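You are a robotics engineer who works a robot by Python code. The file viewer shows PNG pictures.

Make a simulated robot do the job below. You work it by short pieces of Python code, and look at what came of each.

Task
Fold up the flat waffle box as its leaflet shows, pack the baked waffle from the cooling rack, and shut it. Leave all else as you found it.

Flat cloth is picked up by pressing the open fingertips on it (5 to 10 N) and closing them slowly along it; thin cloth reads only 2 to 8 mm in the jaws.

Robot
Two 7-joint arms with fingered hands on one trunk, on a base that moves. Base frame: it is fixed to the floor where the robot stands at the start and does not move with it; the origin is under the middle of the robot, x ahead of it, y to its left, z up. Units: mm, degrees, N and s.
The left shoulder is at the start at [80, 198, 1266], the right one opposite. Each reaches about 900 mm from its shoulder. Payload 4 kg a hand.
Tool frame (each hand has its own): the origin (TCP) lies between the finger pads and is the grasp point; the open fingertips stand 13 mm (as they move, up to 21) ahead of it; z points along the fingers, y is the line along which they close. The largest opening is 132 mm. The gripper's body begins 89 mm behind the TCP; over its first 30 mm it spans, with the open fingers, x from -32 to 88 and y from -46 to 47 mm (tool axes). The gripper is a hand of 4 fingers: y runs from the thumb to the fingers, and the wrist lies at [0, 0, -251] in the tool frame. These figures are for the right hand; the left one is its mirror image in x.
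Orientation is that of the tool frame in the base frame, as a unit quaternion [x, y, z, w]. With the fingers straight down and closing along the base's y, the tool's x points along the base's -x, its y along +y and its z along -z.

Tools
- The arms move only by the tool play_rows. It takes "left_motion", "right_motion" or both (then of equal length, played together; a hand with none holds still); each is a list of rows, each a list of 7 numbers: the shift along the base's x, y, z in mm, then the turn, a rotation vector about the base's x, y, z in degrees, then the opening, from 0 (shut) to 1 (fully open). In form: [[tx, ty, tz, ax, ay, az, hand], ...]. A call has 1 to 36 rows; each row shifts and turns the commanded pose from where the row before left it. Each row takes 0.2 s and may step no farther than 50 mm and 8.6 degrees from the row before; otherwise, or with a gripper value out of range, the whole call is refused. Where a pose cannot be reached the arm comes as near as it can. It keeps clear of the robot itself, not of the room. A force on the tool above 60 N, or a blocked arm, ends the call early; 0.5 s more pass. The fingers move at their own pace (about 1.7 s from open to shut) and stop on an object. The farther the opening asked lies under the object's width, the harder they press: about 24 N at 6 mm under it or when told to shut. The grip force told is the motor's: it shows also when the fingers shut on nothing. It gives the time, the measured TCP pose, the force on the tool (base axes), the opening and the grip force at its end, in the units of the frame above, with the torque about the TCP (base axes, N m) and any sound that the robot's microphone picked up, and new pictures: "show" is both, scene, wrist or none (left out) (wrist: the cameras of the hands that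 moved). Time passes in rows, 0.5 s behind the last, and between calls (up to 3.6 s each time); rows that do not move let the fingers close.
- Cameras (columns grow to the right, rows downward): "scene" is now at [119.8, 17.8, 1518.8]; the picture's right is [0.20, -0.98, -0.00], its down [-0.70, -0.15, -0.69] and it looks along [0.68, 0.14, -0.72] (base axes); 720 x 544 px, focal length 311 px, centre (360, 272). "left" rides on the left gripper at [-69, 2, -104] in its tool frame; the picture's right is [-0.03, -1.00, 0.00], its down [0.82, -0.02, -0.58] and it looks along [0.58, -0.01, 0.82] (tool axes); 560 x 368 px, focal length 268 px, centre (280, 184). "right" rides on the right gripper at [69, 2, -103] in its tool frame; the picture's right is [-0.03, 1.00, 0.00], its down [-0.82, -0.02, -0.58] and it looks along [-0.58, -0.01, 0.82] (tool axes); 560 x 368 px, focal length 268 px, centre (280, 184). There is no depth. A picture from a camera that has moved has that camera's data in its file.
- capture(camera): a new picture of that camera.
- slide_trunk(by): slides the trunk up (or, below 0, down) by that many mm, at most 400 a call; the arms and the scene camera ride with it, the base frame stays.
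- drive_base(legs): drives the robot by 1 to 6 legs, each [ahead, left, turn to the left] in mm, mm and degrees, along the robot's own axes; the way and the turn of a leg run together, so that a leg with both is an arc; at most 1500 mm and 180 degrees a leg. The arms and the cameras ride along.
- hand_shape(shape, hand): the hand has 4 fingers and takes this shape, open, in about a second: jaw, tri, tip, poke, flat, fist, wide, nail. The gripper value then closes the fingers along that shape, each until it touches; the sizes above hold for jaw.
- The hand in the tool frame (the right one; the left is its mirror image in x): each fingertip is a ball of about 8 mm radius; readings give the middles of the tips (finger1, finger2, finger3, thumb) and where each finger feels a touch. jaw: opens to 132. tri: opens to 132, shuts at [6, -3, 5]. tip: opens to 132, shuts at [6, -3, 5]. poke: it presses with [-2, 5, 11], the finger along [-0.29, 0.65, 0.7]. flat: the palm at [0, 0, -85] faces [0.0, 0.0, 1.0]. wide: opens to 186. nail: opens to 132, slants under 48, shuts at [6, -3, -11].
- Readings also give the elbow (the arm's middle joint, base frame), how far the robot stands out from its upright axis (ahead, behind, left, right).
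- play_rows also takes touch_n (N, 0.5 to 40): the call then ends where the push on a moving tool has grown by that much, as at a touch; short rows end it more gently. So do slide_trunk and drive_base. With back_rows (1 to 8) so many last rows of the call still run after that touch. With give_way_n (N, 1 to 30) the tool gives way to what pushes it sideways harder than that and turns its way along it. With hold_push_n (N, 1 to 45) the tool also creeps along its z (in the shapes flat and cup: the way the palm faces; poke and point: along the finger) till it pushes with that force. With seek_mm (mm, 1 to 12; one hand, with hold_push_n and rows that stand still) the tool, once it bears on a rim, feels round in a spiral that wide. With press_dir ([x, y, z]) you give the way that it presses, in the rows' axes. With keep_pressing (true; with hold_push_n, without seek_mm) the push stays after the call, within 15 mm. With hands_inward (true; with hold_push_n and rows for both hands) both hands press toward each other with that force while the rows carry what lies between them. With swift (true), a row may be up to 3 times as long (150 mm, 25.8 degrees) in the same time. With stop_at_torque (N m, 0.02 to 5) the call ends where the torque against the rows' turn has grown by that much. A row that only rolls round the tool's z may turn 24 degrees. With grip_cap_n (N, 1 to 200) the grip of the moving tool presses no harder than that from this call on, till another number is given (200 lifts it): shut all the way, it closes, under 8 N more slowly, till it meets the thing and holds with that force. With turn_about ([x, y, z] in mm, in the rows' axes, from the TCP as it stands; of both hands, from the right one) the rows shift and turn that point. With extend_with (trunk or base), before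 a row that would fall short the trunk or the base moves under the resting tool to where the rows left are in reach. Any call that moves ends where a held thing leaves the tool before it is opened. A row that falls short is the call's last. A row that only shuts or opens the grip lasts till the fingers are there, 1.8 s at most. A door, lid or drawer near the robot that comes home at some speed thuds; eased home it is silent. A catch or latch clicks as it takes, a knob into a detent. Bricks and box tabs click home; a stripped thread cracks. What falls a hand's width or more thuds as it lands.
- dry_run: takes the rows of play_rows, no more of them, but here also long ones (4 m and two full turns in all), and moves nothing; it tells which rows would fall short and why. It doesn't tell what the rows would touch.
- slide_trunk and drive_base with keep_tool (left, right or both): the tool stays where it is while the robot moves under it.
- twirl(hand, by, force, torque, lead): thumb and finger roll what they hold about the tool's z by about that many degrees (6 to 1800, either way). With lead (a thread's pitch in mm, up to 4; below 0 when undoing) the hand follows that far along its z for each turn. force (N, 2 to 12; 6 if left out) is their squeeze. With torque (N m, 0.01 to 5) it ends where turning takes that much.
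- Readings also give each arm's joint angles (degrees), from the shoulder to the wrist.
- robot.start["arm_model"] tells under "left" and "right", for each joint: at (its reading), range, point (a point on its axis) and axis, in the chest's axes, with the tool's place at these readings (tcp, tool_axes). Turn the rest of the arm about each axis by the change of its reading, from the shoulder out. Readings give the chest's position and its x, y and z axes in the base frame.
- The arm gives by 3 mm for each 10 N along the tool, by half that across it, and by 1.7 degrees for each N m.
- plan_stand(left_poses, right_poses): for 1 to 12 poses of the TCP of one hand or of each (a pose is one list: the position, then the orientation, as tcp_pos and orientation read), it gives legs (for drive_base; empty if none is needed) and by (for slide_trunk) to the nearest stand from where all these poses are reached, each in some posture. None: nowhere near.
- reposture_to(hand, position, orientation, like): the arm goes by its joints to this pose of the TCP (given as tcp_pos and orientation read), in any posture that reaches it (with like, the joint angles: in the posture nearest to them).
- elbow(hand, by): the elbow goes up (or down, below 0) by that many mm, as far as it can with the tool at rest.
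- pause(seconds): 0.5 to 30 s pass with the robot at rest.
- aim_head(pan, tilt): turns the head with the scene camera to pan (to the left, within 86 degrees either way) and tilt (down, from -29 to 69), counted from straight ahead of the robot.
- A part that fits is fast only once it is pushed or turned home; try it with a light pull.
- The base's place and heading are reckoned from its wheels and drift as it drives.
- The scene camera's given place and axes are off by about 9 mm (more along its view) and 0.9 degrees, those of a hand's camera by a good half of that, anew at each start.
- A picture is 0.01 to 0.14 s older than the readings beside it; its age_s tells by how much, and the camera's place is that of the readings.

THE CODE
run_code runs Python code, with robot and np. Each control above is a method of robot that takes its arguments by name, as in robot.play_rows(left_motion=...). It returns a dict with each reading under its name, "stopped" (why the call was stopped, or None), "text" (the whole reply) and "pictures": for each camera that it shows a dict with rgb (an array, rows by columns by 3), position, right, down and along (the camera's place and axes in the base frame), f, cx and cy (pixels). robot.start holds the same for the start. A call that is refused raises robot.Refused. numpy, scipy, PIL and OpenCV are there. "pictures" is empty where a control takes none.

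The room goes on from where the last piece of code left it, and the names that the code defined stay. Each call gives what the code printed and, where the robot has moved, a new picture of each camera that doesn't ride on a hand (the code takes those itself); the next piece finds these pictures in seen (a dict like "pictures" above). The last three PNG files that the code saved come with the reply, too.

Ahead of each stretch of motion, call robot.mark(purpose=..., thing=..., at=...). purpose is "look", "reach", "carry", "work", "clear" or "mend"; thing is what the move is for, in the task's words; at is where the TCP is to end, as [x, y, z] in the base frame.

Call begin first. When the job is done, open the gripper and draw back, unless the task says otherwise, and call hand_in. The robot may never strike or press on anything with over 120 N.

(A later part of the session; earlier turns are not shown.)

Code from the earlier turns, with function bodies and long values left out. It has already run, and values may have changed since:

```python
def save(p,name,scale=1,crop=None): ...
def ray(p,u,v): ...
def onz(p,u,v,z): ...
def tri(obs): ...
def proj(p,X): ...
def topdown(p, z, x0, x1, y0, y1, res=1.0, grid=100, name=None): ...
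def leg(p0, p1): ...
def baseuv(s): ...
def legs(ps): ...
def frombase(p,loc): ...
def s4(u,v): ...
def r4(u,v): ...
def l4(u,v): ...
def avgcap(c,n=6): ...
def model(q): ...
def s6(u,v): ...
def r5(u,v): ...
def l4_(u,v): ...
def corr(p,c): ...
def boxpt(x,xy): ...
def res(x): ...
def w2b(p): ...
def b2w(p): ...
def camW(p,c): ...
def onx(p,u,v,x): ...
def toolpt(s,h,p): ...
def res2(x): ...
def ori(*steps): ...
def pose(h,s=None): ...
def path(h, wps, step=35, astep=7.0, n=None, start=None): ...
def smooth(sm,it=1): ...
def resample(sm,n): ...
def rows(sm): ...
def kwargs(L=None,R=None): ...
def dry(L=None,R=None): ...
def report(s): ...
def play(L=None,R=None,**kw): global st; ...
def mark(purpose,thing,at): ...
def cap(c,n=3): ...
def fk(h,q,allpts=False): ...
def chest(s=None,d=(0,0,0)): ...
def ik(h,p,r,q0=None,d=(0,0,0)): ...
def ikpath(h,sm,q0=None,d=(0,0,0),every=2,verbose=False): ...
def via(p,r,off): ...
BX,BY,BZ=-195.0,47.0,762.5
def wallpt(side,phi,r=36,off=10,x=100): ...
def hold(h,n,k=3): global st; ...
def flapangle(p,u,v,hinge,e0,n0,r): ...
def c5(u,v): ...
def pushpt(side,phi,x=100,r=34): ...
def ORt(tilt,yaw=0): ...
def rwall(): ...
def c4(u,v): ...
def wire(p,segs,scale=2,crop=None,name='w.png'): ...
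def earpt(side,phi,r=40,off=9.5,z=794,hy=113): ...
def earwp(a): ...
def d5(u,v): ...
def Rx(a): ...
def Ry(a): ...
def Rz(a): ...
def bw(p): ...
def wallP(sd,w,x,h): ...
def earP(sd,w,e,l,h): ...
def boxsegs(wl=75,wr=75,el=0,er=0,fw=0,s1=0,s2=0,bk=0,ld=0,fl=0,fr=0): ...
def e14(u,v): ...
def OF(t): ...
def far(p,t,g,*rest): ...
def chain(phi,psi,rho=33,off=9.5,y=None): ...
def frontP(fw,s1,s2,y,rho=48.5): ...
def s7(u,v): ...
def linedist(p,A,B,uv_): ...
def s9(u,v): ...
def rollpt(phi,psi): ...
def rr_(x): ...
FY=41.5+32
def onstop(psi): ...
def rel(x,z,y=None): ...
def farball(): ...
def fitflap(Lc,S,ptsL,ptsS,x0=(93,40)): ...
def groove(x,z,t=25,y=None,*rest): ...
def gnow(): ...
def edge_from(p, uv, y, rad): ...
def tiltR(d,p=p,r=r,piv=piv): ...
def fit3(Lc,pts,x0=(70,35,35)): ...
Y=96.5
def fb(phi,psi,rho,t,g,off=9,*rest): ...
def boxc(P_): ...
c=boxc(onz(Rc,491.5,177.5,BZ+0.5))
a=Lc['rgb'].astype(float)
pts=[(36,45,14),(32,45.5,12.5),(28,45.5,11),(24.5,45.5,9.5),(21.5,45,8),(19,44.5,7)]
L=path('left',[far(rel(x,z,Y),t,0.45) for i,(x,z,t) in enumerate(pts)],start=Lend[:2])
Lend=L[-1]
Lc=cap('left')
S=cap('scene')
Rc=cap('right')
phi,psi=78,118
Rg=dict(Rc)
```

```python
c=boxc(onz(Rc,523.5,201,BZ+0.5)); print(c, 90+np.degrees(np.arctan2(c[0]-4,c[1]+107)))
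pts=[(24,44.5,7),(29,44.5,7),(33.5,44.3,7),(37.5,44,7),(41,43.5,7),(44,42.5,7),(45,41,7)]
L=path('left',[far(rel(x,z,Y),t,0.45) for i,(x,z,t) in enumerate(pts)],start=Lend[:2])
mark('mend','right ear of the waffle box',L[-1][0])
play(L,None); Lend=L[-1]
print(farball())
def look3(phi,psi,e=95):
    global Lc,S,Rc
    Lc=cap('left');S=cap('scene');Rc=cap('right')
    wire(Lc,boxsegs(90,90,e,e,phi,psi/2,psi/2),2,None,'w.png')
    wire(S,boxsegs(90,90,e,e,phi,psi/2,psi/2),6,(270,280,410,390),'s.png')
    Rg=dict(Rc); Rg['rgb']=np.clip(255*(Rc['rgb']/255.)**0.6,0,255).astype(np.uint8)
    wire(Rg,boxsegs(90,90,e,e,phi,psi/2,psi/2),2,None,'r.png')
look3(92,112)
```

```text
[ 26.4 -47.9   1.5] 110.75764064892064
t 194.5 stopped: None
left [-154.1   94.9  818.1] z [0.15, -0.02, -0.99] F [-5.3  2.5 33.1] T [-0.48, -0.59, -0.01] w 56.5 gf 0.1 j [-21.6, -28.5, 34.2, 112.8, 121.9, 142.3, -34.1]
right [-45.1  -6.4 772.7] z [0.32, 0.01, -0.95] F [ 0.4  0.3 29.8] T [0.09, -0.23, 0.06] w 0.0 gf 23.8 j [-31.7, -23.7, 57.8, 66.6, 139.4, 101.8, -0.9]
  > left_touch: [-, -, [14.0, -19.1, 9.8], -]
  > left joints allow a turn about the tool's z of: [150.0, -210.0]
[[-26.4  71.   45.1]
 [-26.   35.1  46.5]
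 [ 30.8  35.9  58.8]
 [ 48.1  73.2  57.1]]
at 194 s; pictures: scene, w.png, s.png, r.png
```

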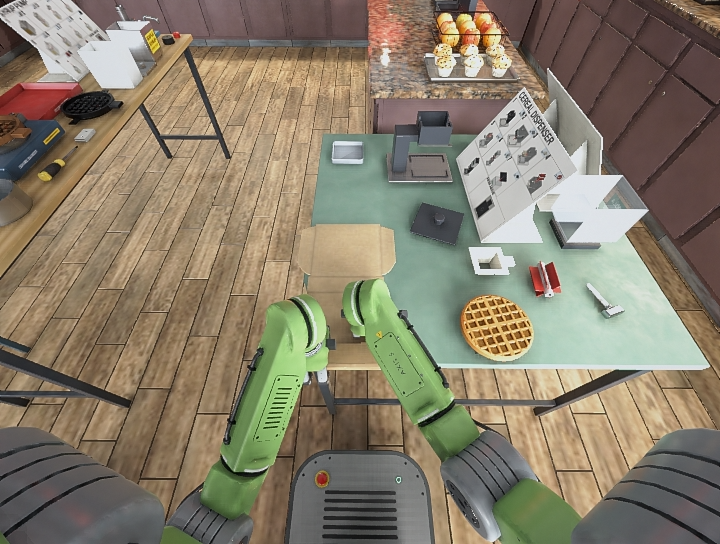

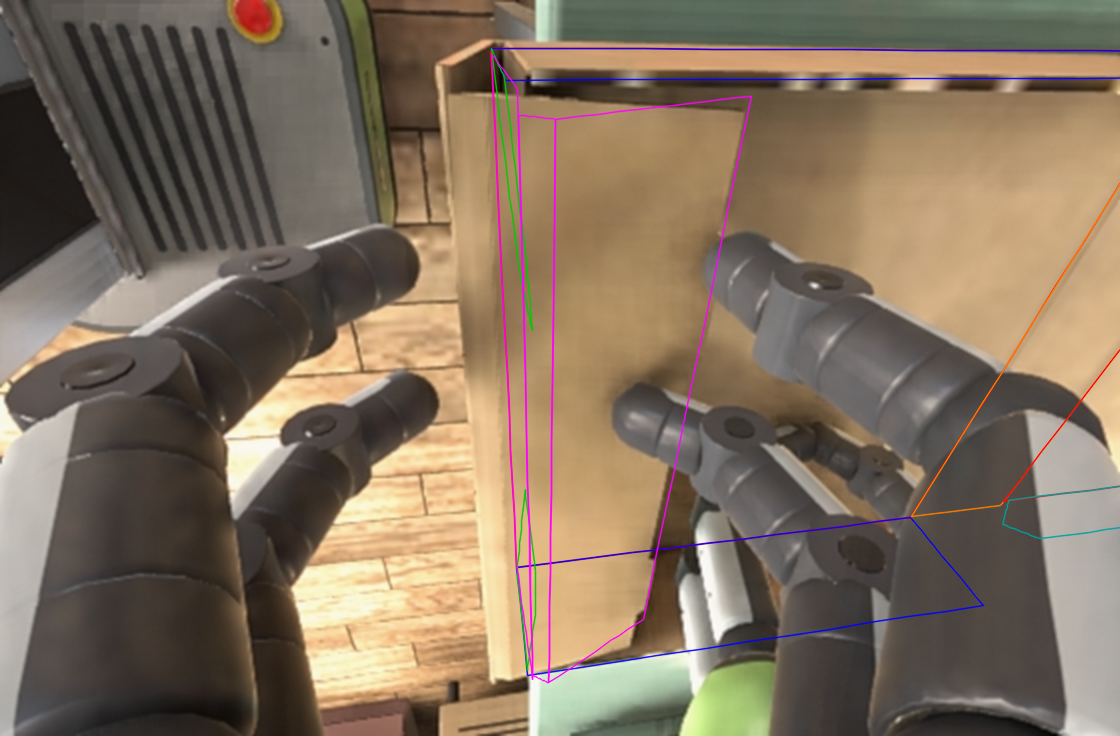

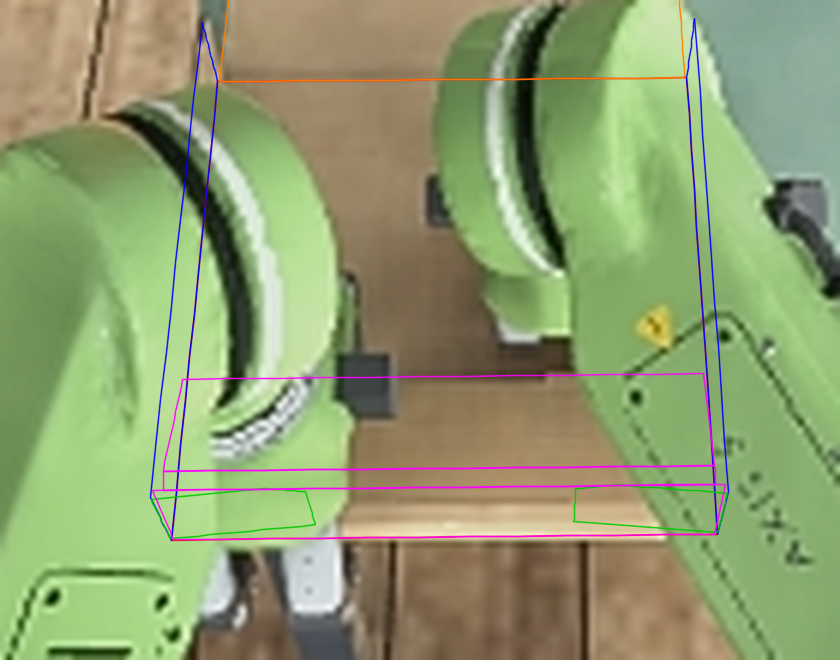

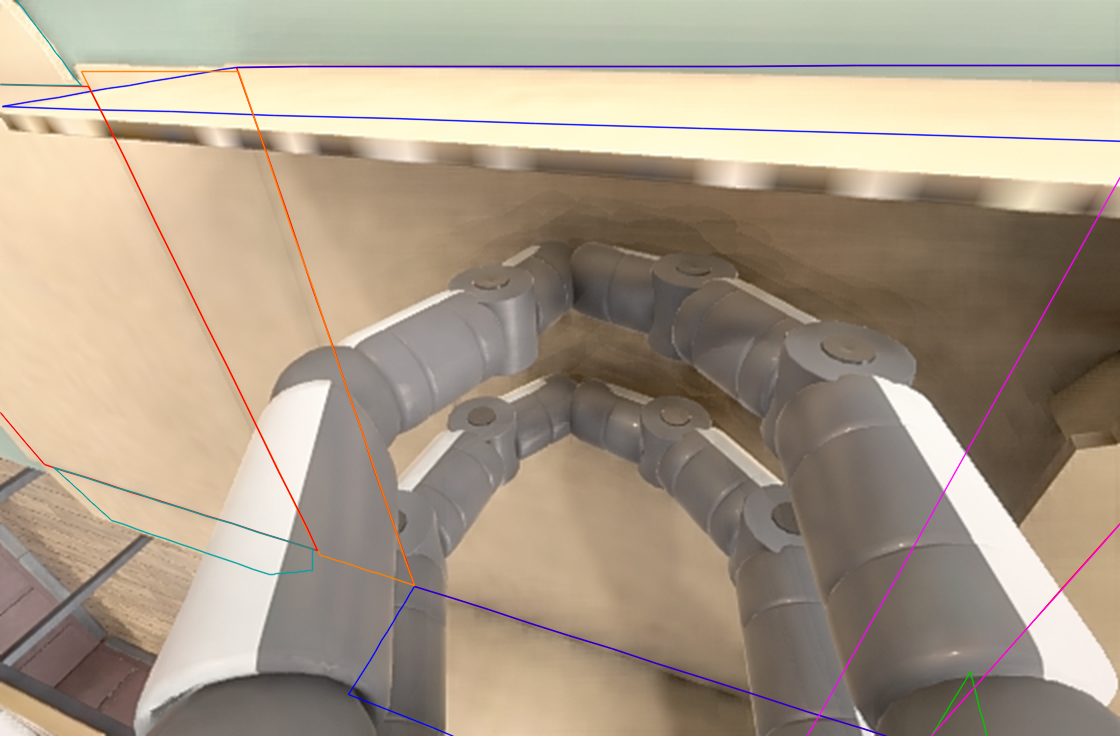

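```python
pts=[(41,44,9.5,.42),(37,46.5,12,.38),(34,47.5,15,.34),(33,48,18,.30),(33,48,20,.27),(33,48,20,.27),(33,48,20,.27),
     (35.5,47,20,.255),(38,45.5,20,.24),(40.5,44,20,.225),(42.5,42.5,20,.21),(44,41,20,.2)]
L=path('left',[far(rel(x,z,Y),t,g) for i,(x,z,t,g) in enumerate(pts)],start=Lend[:2])
mark('work','front wall of the waffle box',L[-1][0])
play(L,None); Lend=L[-1]
print(farball())
look3(92,112)
```

```text
t 197.1 stopped: None
left [-149.9   95.6  814.6] z [0.35, -0.01, -0.94] F [-28.8   4.7  38.8] T [-0.02, -0.18, -0.09] w 34.7 gf 24.5 j [-26.6, -30.6, 23.6, 123.0, 129.9, 120.6, -16.6]
right [-43.1  -8.5 774.2] z [0.33, 0.01, -0.94] F [ 7.3 -2.5 24.3] T [0.09, -0.26, -0.06] w 0.0 gf 24.0 j [-31.4, -23.2, 57.4, 66.2, 139.5, 101.3, -0.8]
  > left_touch: [[-18.1, 21.8, 5.5], [18.0, 22.7, 5.0], [16.0, -7.9, 6.8], [-17.9, -13.8, 9.5]]
  > left joints allow a turn about the tool's z of: [160.0, -190.0]
[[ -9.4  71.9  39.7]
 [-11.2  36.   39.9]
 [ 23.3  36.4  59.2]
 [ 26.2  73.1  57.4]]
at 197 s; pictures: scene, w.png, s.png, r.png
```

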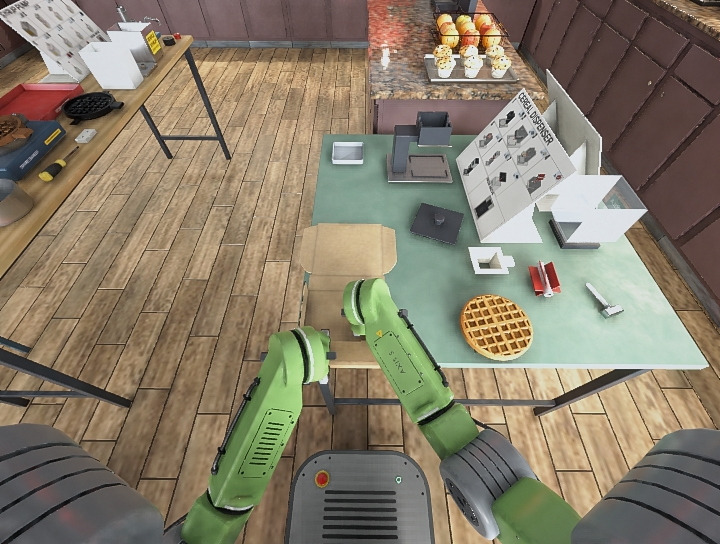

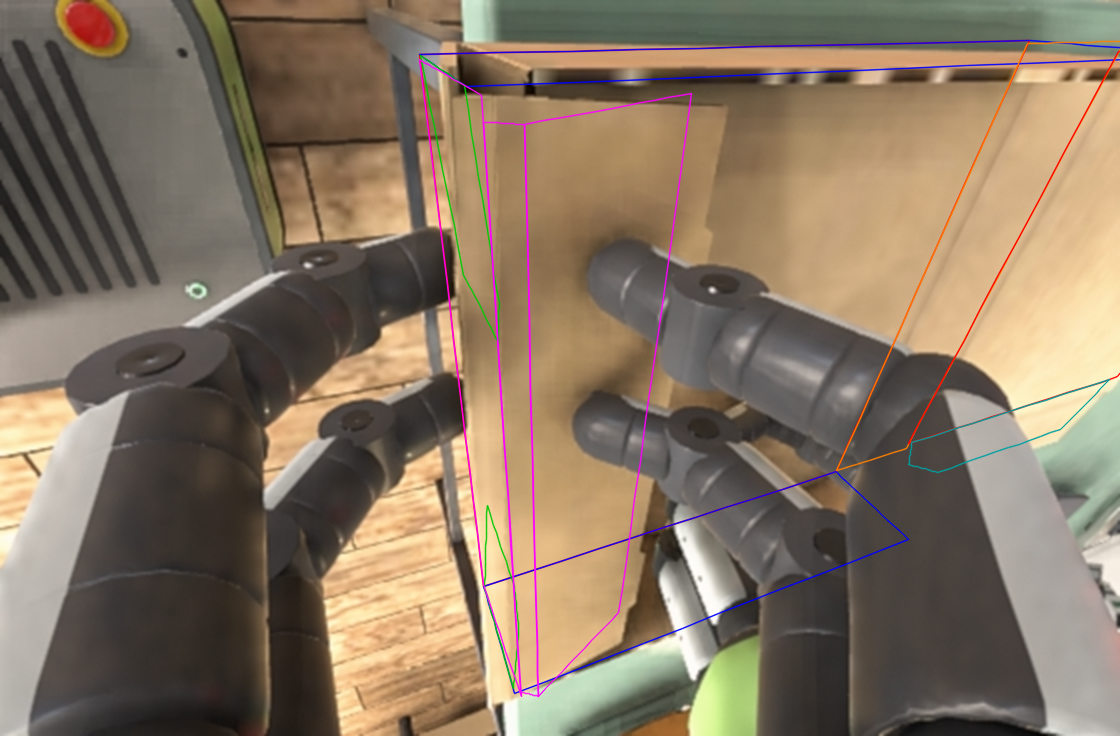

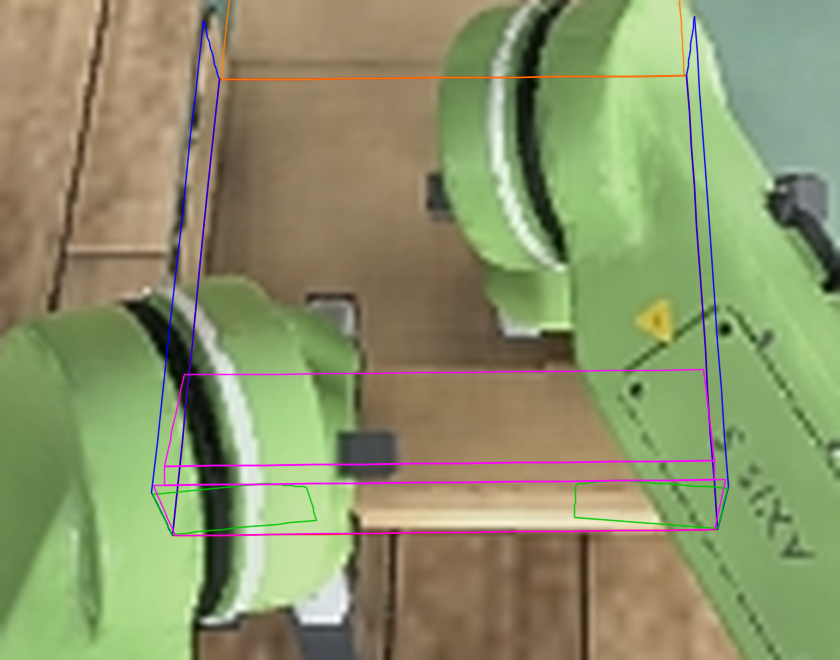

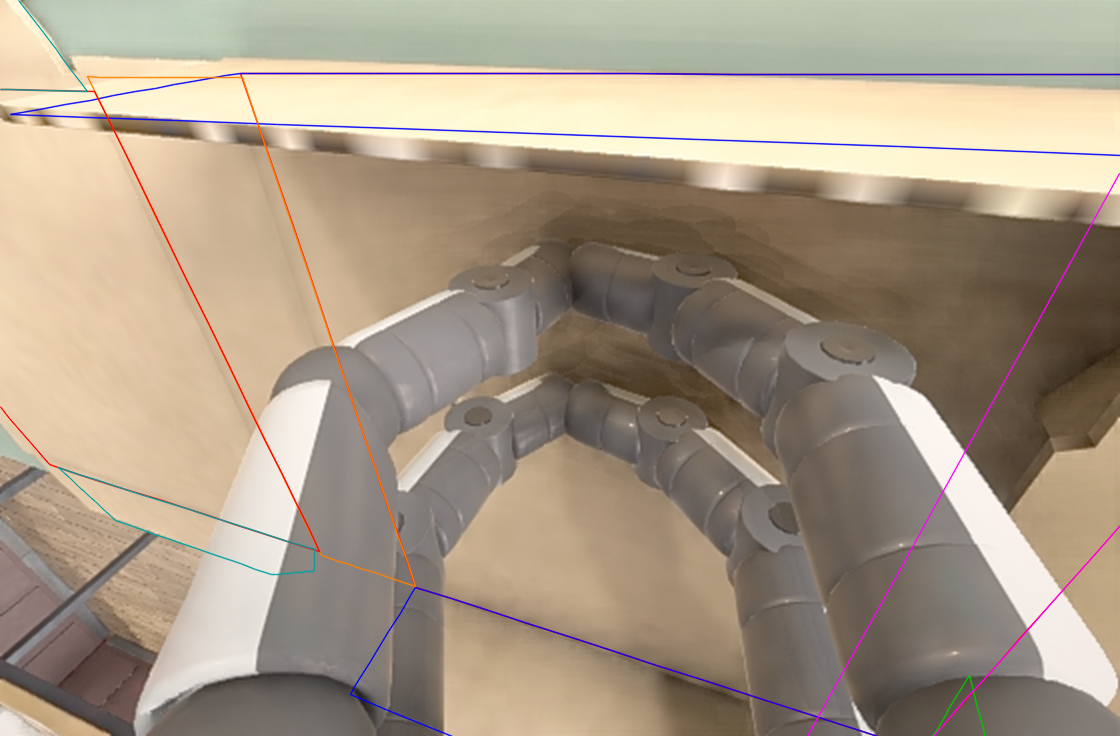

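```python
def sh(p,uv,z=BZ): return boxc(onz(p,uv[0],uv[1],z))
print('L front-left corner',sh(Lc,(222,21)))
print('L back crease',sh(Lc,(518,50)),sh(Lc,(455,160)))
print('R back-right',sh(Rc,(111,30)),sh(Rc,(125,70)),sh(Rc,(162,168)))
print('S back crease',sh(S,(270+240/6,280+63/6)),sh(S,(270+430/6,280+61/6)))
save(Lc,'l.png',2); 
a=S['rgb']; save(topdown(S,BZ,-220,350,-150,250,res=1) if False else S,'s.png',5,(280,210,420,390))
```

```text
L front-left corner [  5.9 110.6   1. ]
L back crease [228.5  88.5   1. ] [213.6  -5.2   1. ]
R back-right [ 214.3 -110.9    1. ] [214.5 -92.9   1. ] [212.6 -33.4   1. ]
S back crease [219.4  98.9   1. ] [219.6  10.8   1. ]
at 197 s; pictures: l.png, s.png
```

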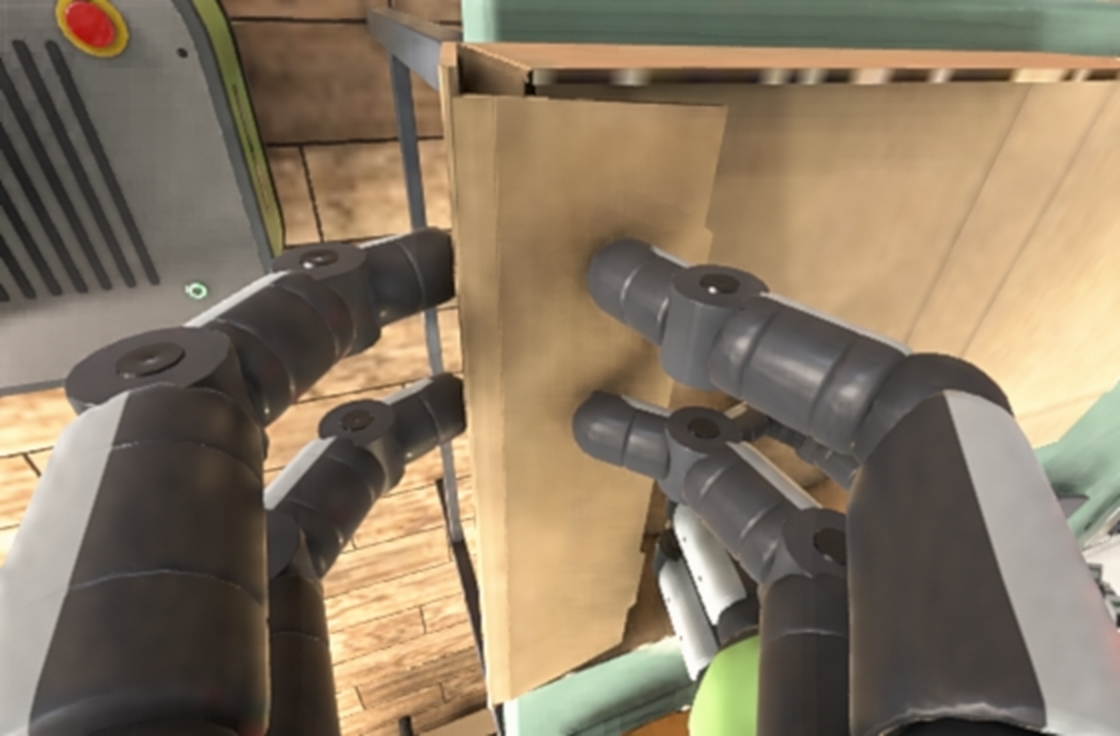

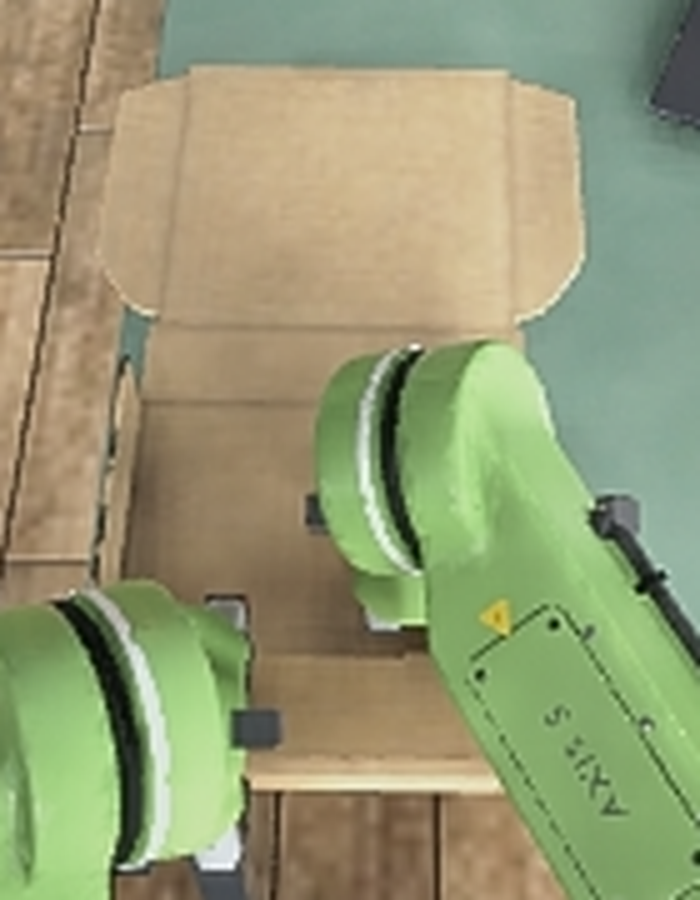

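```python
BX,BY,BA=-159.5,41.0,-0.5
H0=np.array([BX,FY,BZ-1])
pts=[(38,44,18.5,.26),(36,46.5,17,.32),(35,48,15,.38),(35,48.5,13.5,.43),(35,48.5,12,.45),(35,48.5,12,.45)]
L=path('left',[far(rel(x,z,Y),t,g) for i,(x,z,t,g) in enumerate(pts)],start=Lend[:2])
mark('mend','right ear of the waffle box',L[-1][0])
play(L,None); Lend=L[-1]
print(farball())
look3(81,110)
p,r=pose('right'); print(p-H0, r.inv().apply(frontP(81,55,55,-50,51)-p))
```

```text
t 198.8 stopped: None
left [-161.1   95.2  812.9] z [0.23, 0.0, -0.97] F [-0.7 -0.3 12.7] T [0.21, -0.53, 0.1] w 61.0 gf 6.1 j [-25.6, -30.1, 29.1, 118.5, 124.2, 133.9, -25.6]
right [-42.9  -8.4 774.3] z [0.32, 0.01, -0.95] F [-0.6 -0.9 29.4] T [0.08, -0.23, -0.06] w 0.0 gf 24.1 j [-31.7, -23.9, 57.9, 66.7, 139.1, 101.9, -0.8]
  > left_touch: [-, -, [15.8, -41.3, 13.5], [-19.0, -41.4, 12.9]]
  > left joints allow a turn about the tool's z of: [160.0, -200.0]
[[-37.7  73.   38. ]
 [-36.5  35.9  38. ]
 [ 40.5  35.7  54.8]
 [ 36.7  72.3  54.7]]
[116.6 -81.9  12.8] [  1.2  55.4 -54.8]
at 199 s; pictures: scene, w.png, s.png, r.png
```

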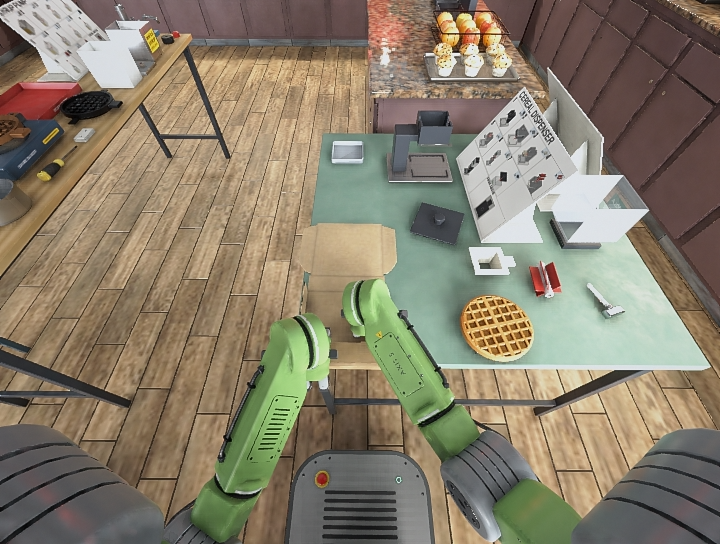

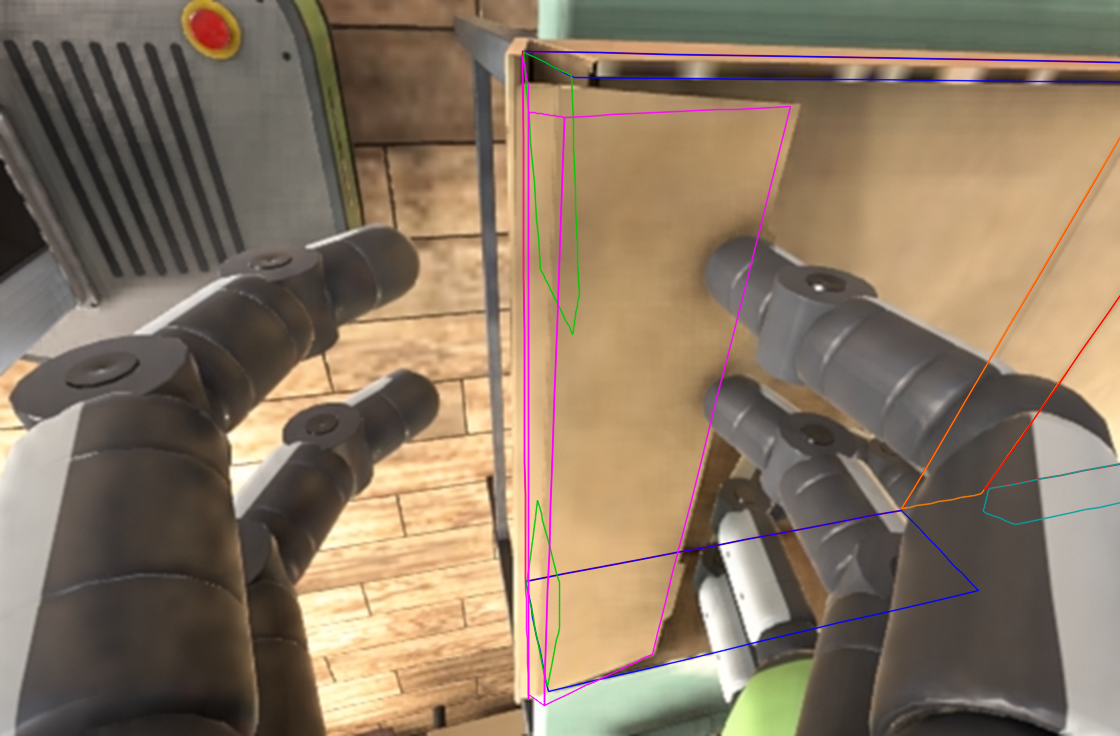

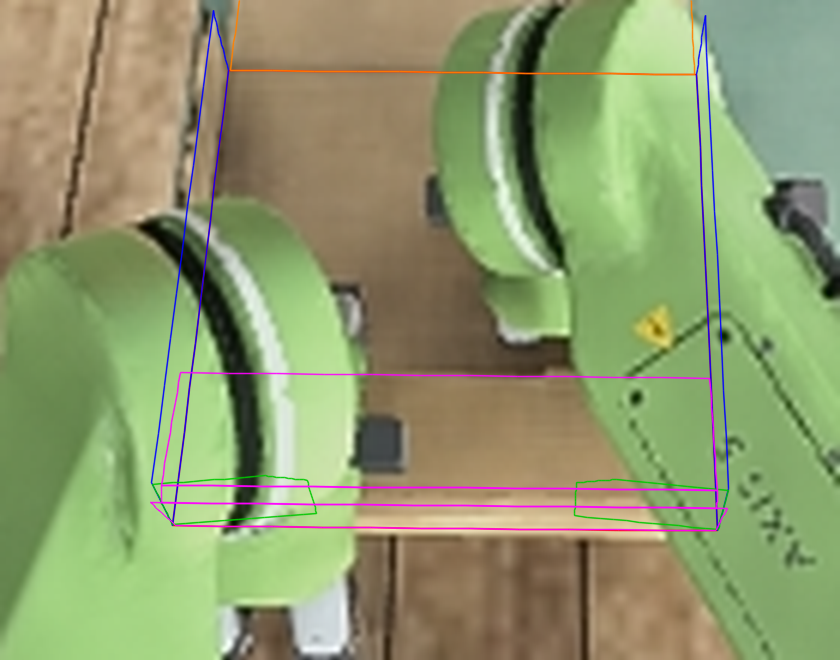

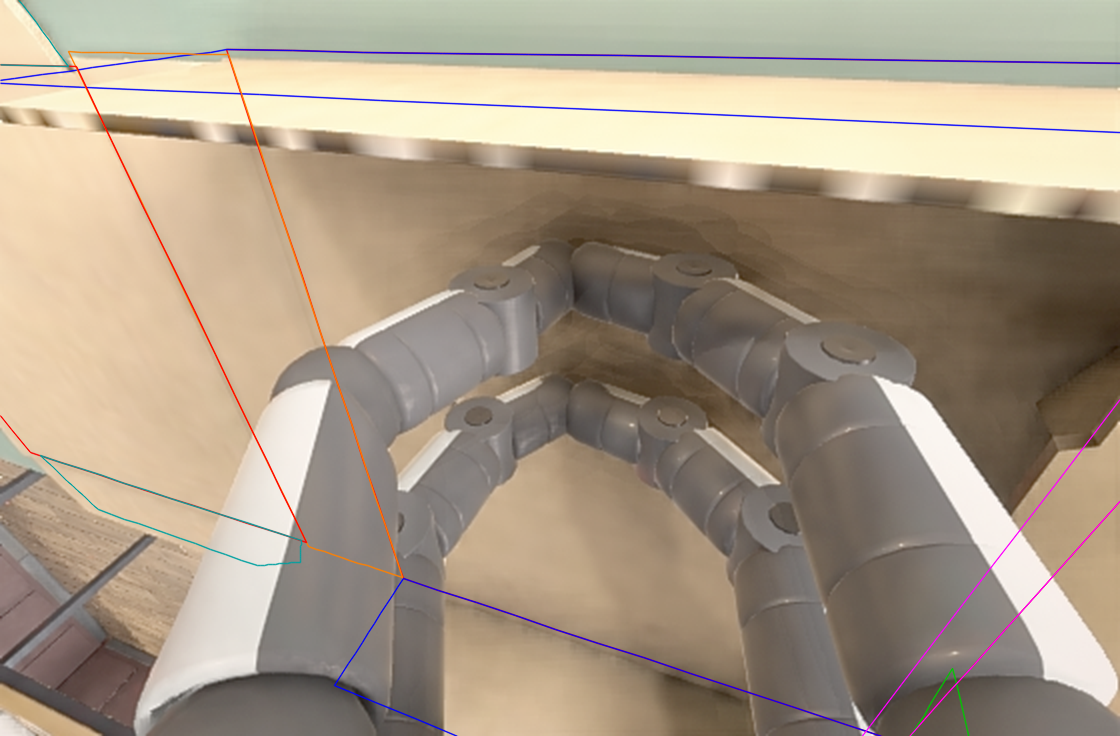

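```python
BX,BY,BA=-161.5,41.5,0.0
H0=np.array([BX,FY,BZ-1])
p,r=pose('right'); piv=p+r.apply([0,4.7,4]); Rstart=(p,r)
ds=[3,6,8.5,10.5,12.5,14.5,16.5,18.5,20.5,22,23.5,24.5]
def tR(d,p=p,r=r,piv=piv):
    a=tiltR(d,p,r,piv); return (a[0]+[0,0,max(0,d-12)*0.3],a[1],0.0)
R=path('right',[tR(d) for d in ds])
pts=[(37-max(0,d-8)*1.28,48.5+max(0,d-8)*0.28) for d in ds]
L=path('left',[far(rel(x,z,Y),12,0.45) for x,z in pts],start=Lend[:2])
dry(L,R)
mark('mend','right ear of the waffle box',R[-1][0])
play(L,R); Lend=L[-1]; Rend=R[-1]
print(farball())
look3(60,120,85)
```

```text
every row is in reach
left fingertips at the last pose, as now bent (base frame): [[498.0, -181.0, 799.0], [533.0, -190.0, 799.0], [553.0, -115.0, 814.0], [518.0, -109.0, 815.0]]
right fingertips at the last pose, as now bent (base frame): [[680.0, -57.0, 756.0], [646.0, -47.0, 757.0], [648.0, -39.0, 761.0], [683.0, -49.0, 761.0]]
t 201.7 stopped: None
left [-178.9   97.9  814.1] z [0.22, -0.0, -0.98] F [ 1.1 -0.4  6.3] T [0.1, -0.27, -0.02] w 58.2 gf 0.7 j [-27.0, -33.4, 29.0, 121.7, 124.1, 134.4, -24.5]
right [-47.1  -5.1 776.2] z [0.63, 0.01, -0.77] F [10.2 -0.9 29. ] T [-0.49, 2.05, 0.17] w 0.0 gf 24.6 j [-40.7, -34.2, 50.3, 80.5, 131.8, 78.8, 20.7]
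  > left_touch: [-, -, [18.8, -41.8, 13.8], [-18.6, -37.2, 11.7]]
  > right_touch: [[17.3, 40.6, -72.9], [-18.3, 24.8, -2.2], -, -]
  > left joints allow a turn about the tool's z of: [150.0, -140.0]
  > right joints allow a turn about the tool's z of: [150.0, -210.0]
[[-50.6  74.5  40.3]
 [-50.6  37.9  39.6]
 [ 23.4  38.7  56.8]
 [ 20.3  74.8  54.5]]
at 202 s; pictures: scene, w.png, s.png, r.png
```

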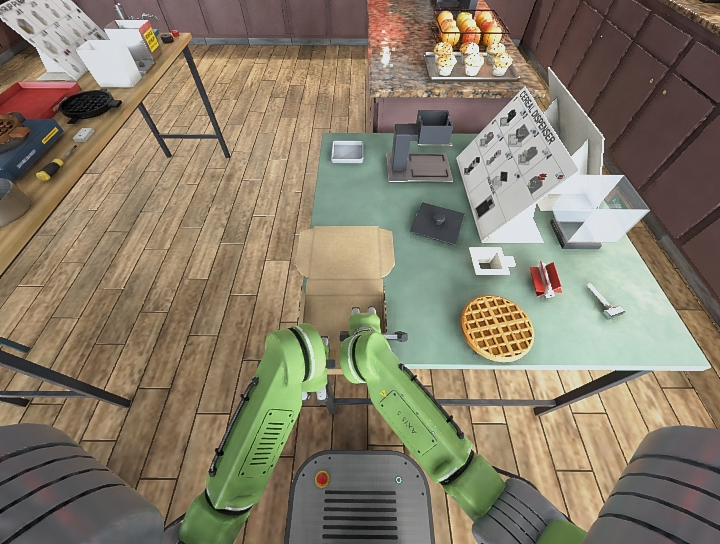

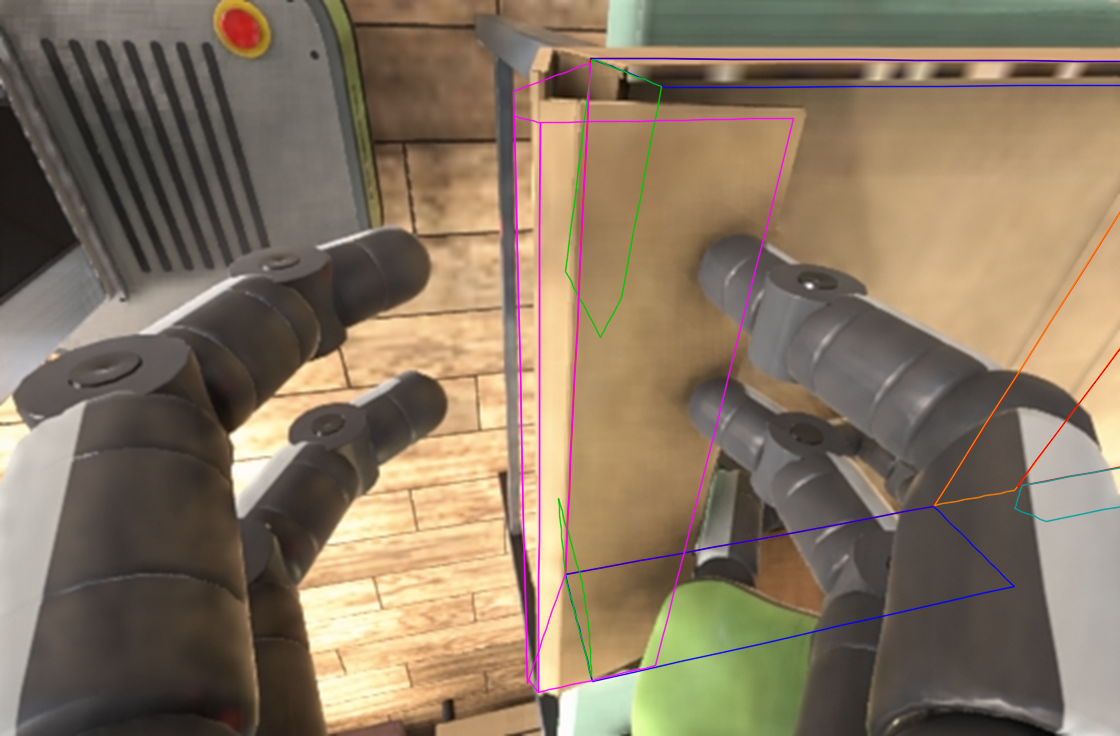

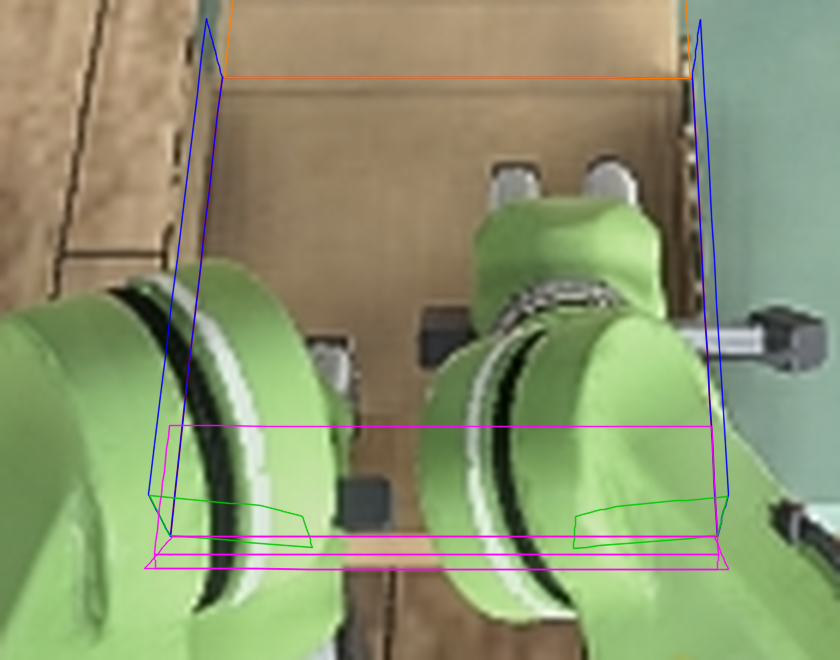

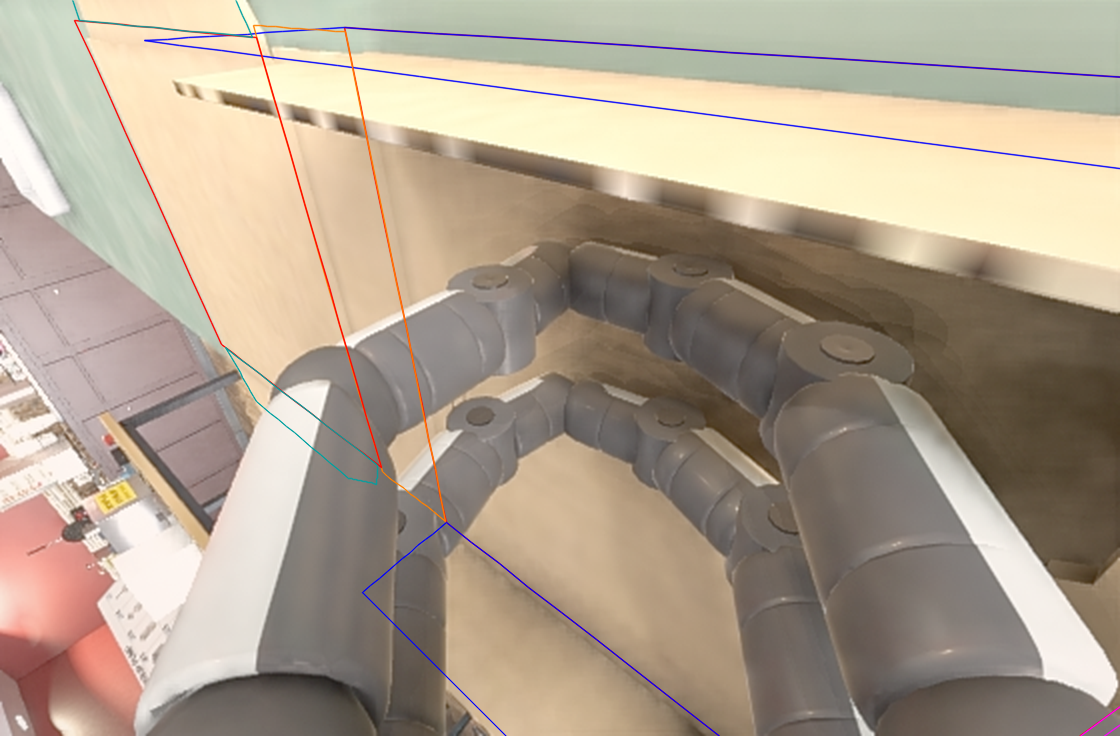

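```python
print('L front-left corner',sh(Lc,(276,24.5)),'S back crease',sh(S,(270+240/6,280+94/6)),sh(S,(270+640/6,280+91/6)))
BX,BY,BA=-168.5,44.0,0.3
H0=np.array([BX,FY,BZ-1]); Y=98
ds2=[22,19,16,13,10,7,4,1,-2,-2,-2,-2,-2,-2]
R=path('right',[tR(d) for d in ds2],start=Rend[:2])
pts=[(24,53.5),(25,55.5),(26,58.5),(27,62),(28,66),(29,70),(30.5,72.5),(33,73.5),(36,74),(39,74.3),(42,74.3),(44.5,74),(46,73.5),(46.5,73)]
L=path('left',[far(rel(x,z,Y),12,0.45) for x,z in pts],start=Lend[:2])
mark('mend','ears of the waffle box',L[-1][0])
play(L,R); Lend=L[-1]; Rend=R[-1]
print(farball())
look3(90,78,95)
```

```text
L front-left corner [-10.1 110.    1. ] S back crease [201.6  98.8   1. ] [203.5 -83.7   1. ]
t 203.5 stopped: stopped in row 7 (left hand): the held thing left the tool; the commanded pose is now the measured one
left [-174.    99.   826.4] z [0.21, -0.0, -0.98] F [ 0.2 -0.1  2.1] T [-0.06, -0.1, 0.02] w 59.0 gf 0.1 j [-25.9, -34.0, 33.0, 120.6, 120.9, 139.5, -29.3]
right [-43.   -6.  773.5] z [0.45, 0.01, -0.89] F [0.3 0.1 3.2] T [-0.1, -0.01, 0.0] w 0.0 gf 24.4 j [-35.2, -28.7, 55.0, 74.0, 137.3, 93.1, 7.0]
  > left_touch: [-, -, [17.2, -38.7, 14.0], -]
  > left joints allow a turn about the tool's z of: [130.0, -180.0]
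  > right joints allow a turn about the tool's z of: [170.0, -190.0]
  > stopped in row 7 (left hand): the held thing left the tool; the commanded pose is now the measured one
[[-42.2  72.   52.3]
 [-40.7  36.4  51.5]
 [ 32.7  36.8  68.5]
 [ 32.   73.8  67.6]]
at 204 s; pictures: scene, w.png, s.png, r.png
```

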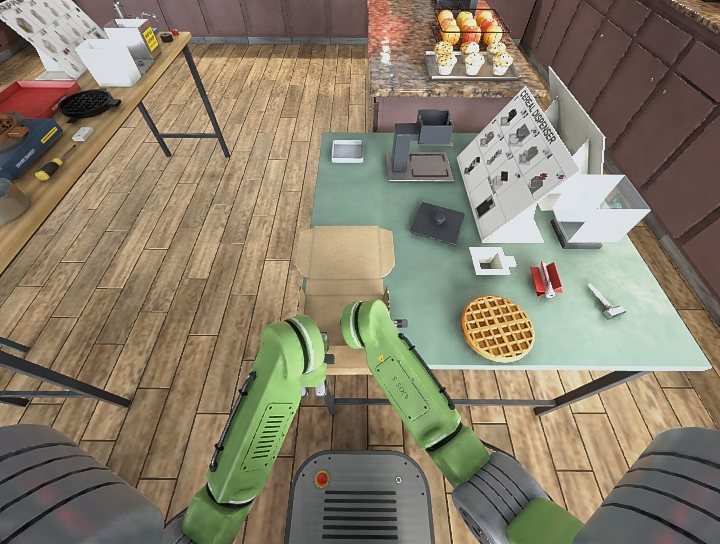

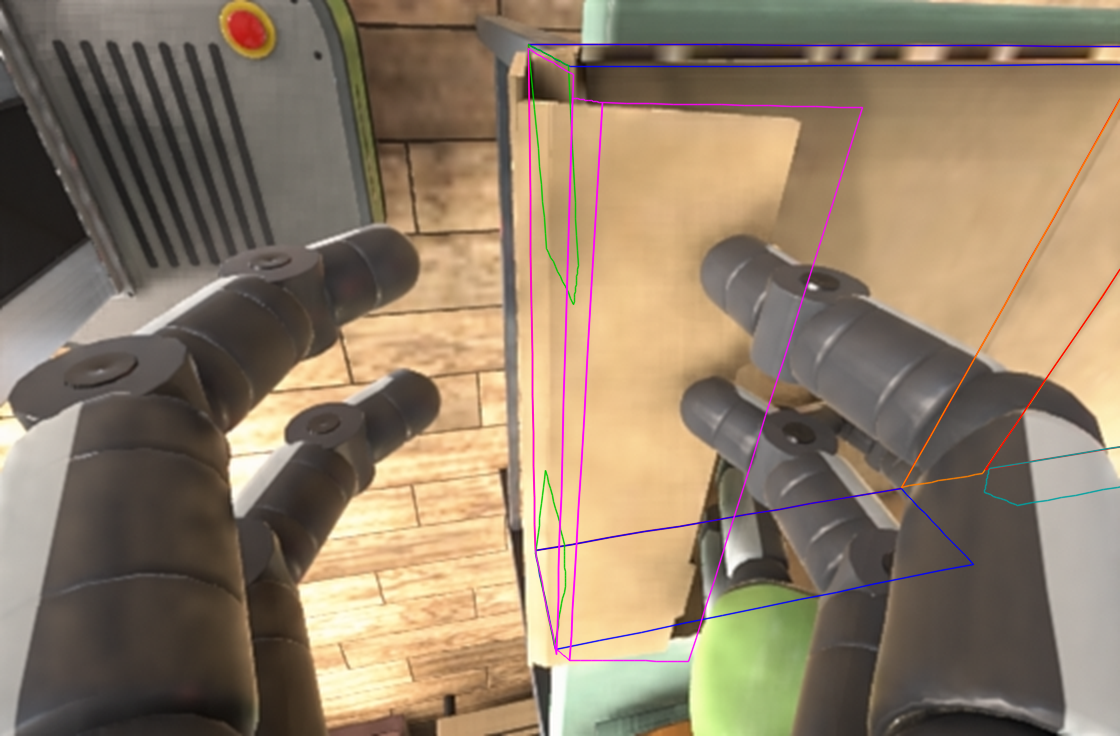

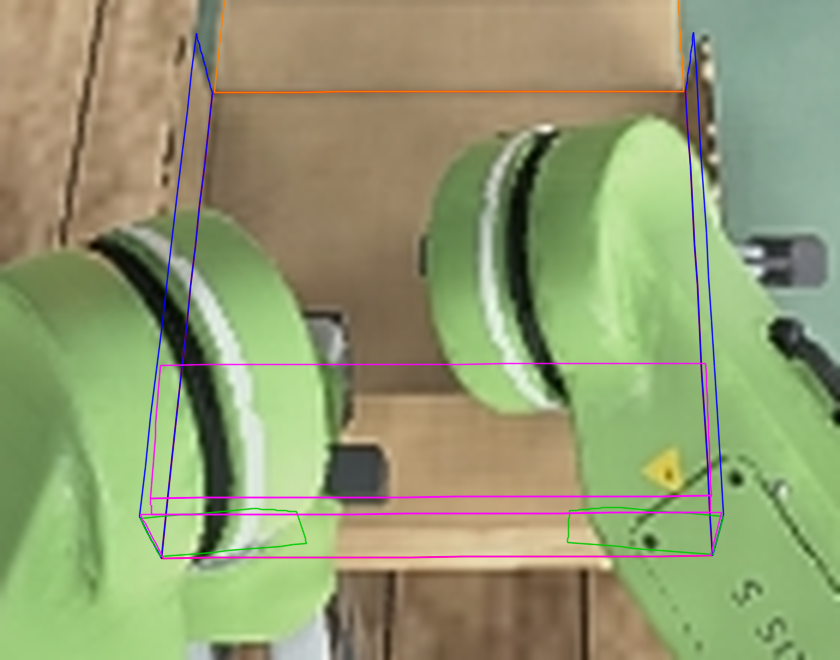

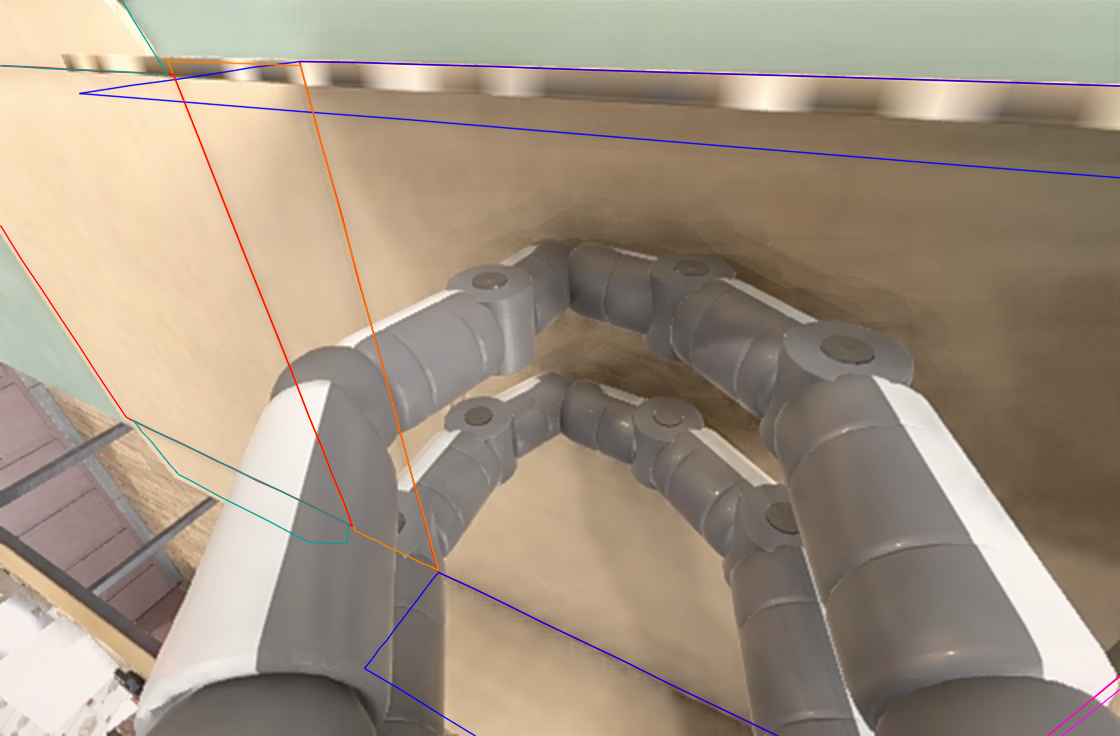

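```python
p,r=pose('right'); piv=p+r.apply([0,4.7,4])
def tR2(d,dz,p=p,r=r,piv=piv):
    a=tiltR(d,p,r,piv); return (a[0]+[0,0,dz],a[1],0.0)
R=path('right',[tR2(d,dz) for d,dz in [(-2,-4),(-4.5,-8),(-7,-11),(-9.5,-12),(-11,-12),(-11,-12),(-11,-12),(-11,-12),(-11,-12)]])
pts=[(32,70),(31.5,73),(32,75),(34.5,75.3),(37.5,75),(40.5,74.3),(43,73.5),(45,72.5),(45.5,72)]
L=path('left',[far(rel(x,z,Y),12,0.45) for x,z in pts])
mark('work','front wall of the waffle box',L[-1][0])
play(L,R); Lend=L[-1]; Rend=R[-1]
print(farball())
look3(90,80,95)
```

```text
t 205.6 stopped: None
left [-164.4   96.6  830.1] z [0.21, -0.0, -0.98] F [-1.2  0.2  0.7] T [-0.07, -0.04, -0.04] w 59.0 gf 0.0 j [-24.9, -32.2, 34.6, 118.0, 120.0, 141.0, -31.4]
right [-39.4  -5.7 773.9] z [0.29, 0.01, -0.96] F [-6.7 -3.8 27.2] T [0.05, -0.21, 0.02] w 0.0 gf 23.9 j [-31.0, -21.8, 57.2, 65.7, 139.5, 103.8, -2.4]
  > left_touch: [-, -, [17.1, -38.0, 14.8], -]
  > left joints allow a turn about the tool's z of: [160.0, -210.0]
  > right joints allow a turn about the tool's z of: [180.0, -180.0]
[[-32.7  69.7  56. ]
 [-31.1  34.   55.1]
 [ 42.2  34.4  72.2]
 [ 41.5  71.4  71.4]]
at 206 s; pictures: scene, w.png, s.png, r.png
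```

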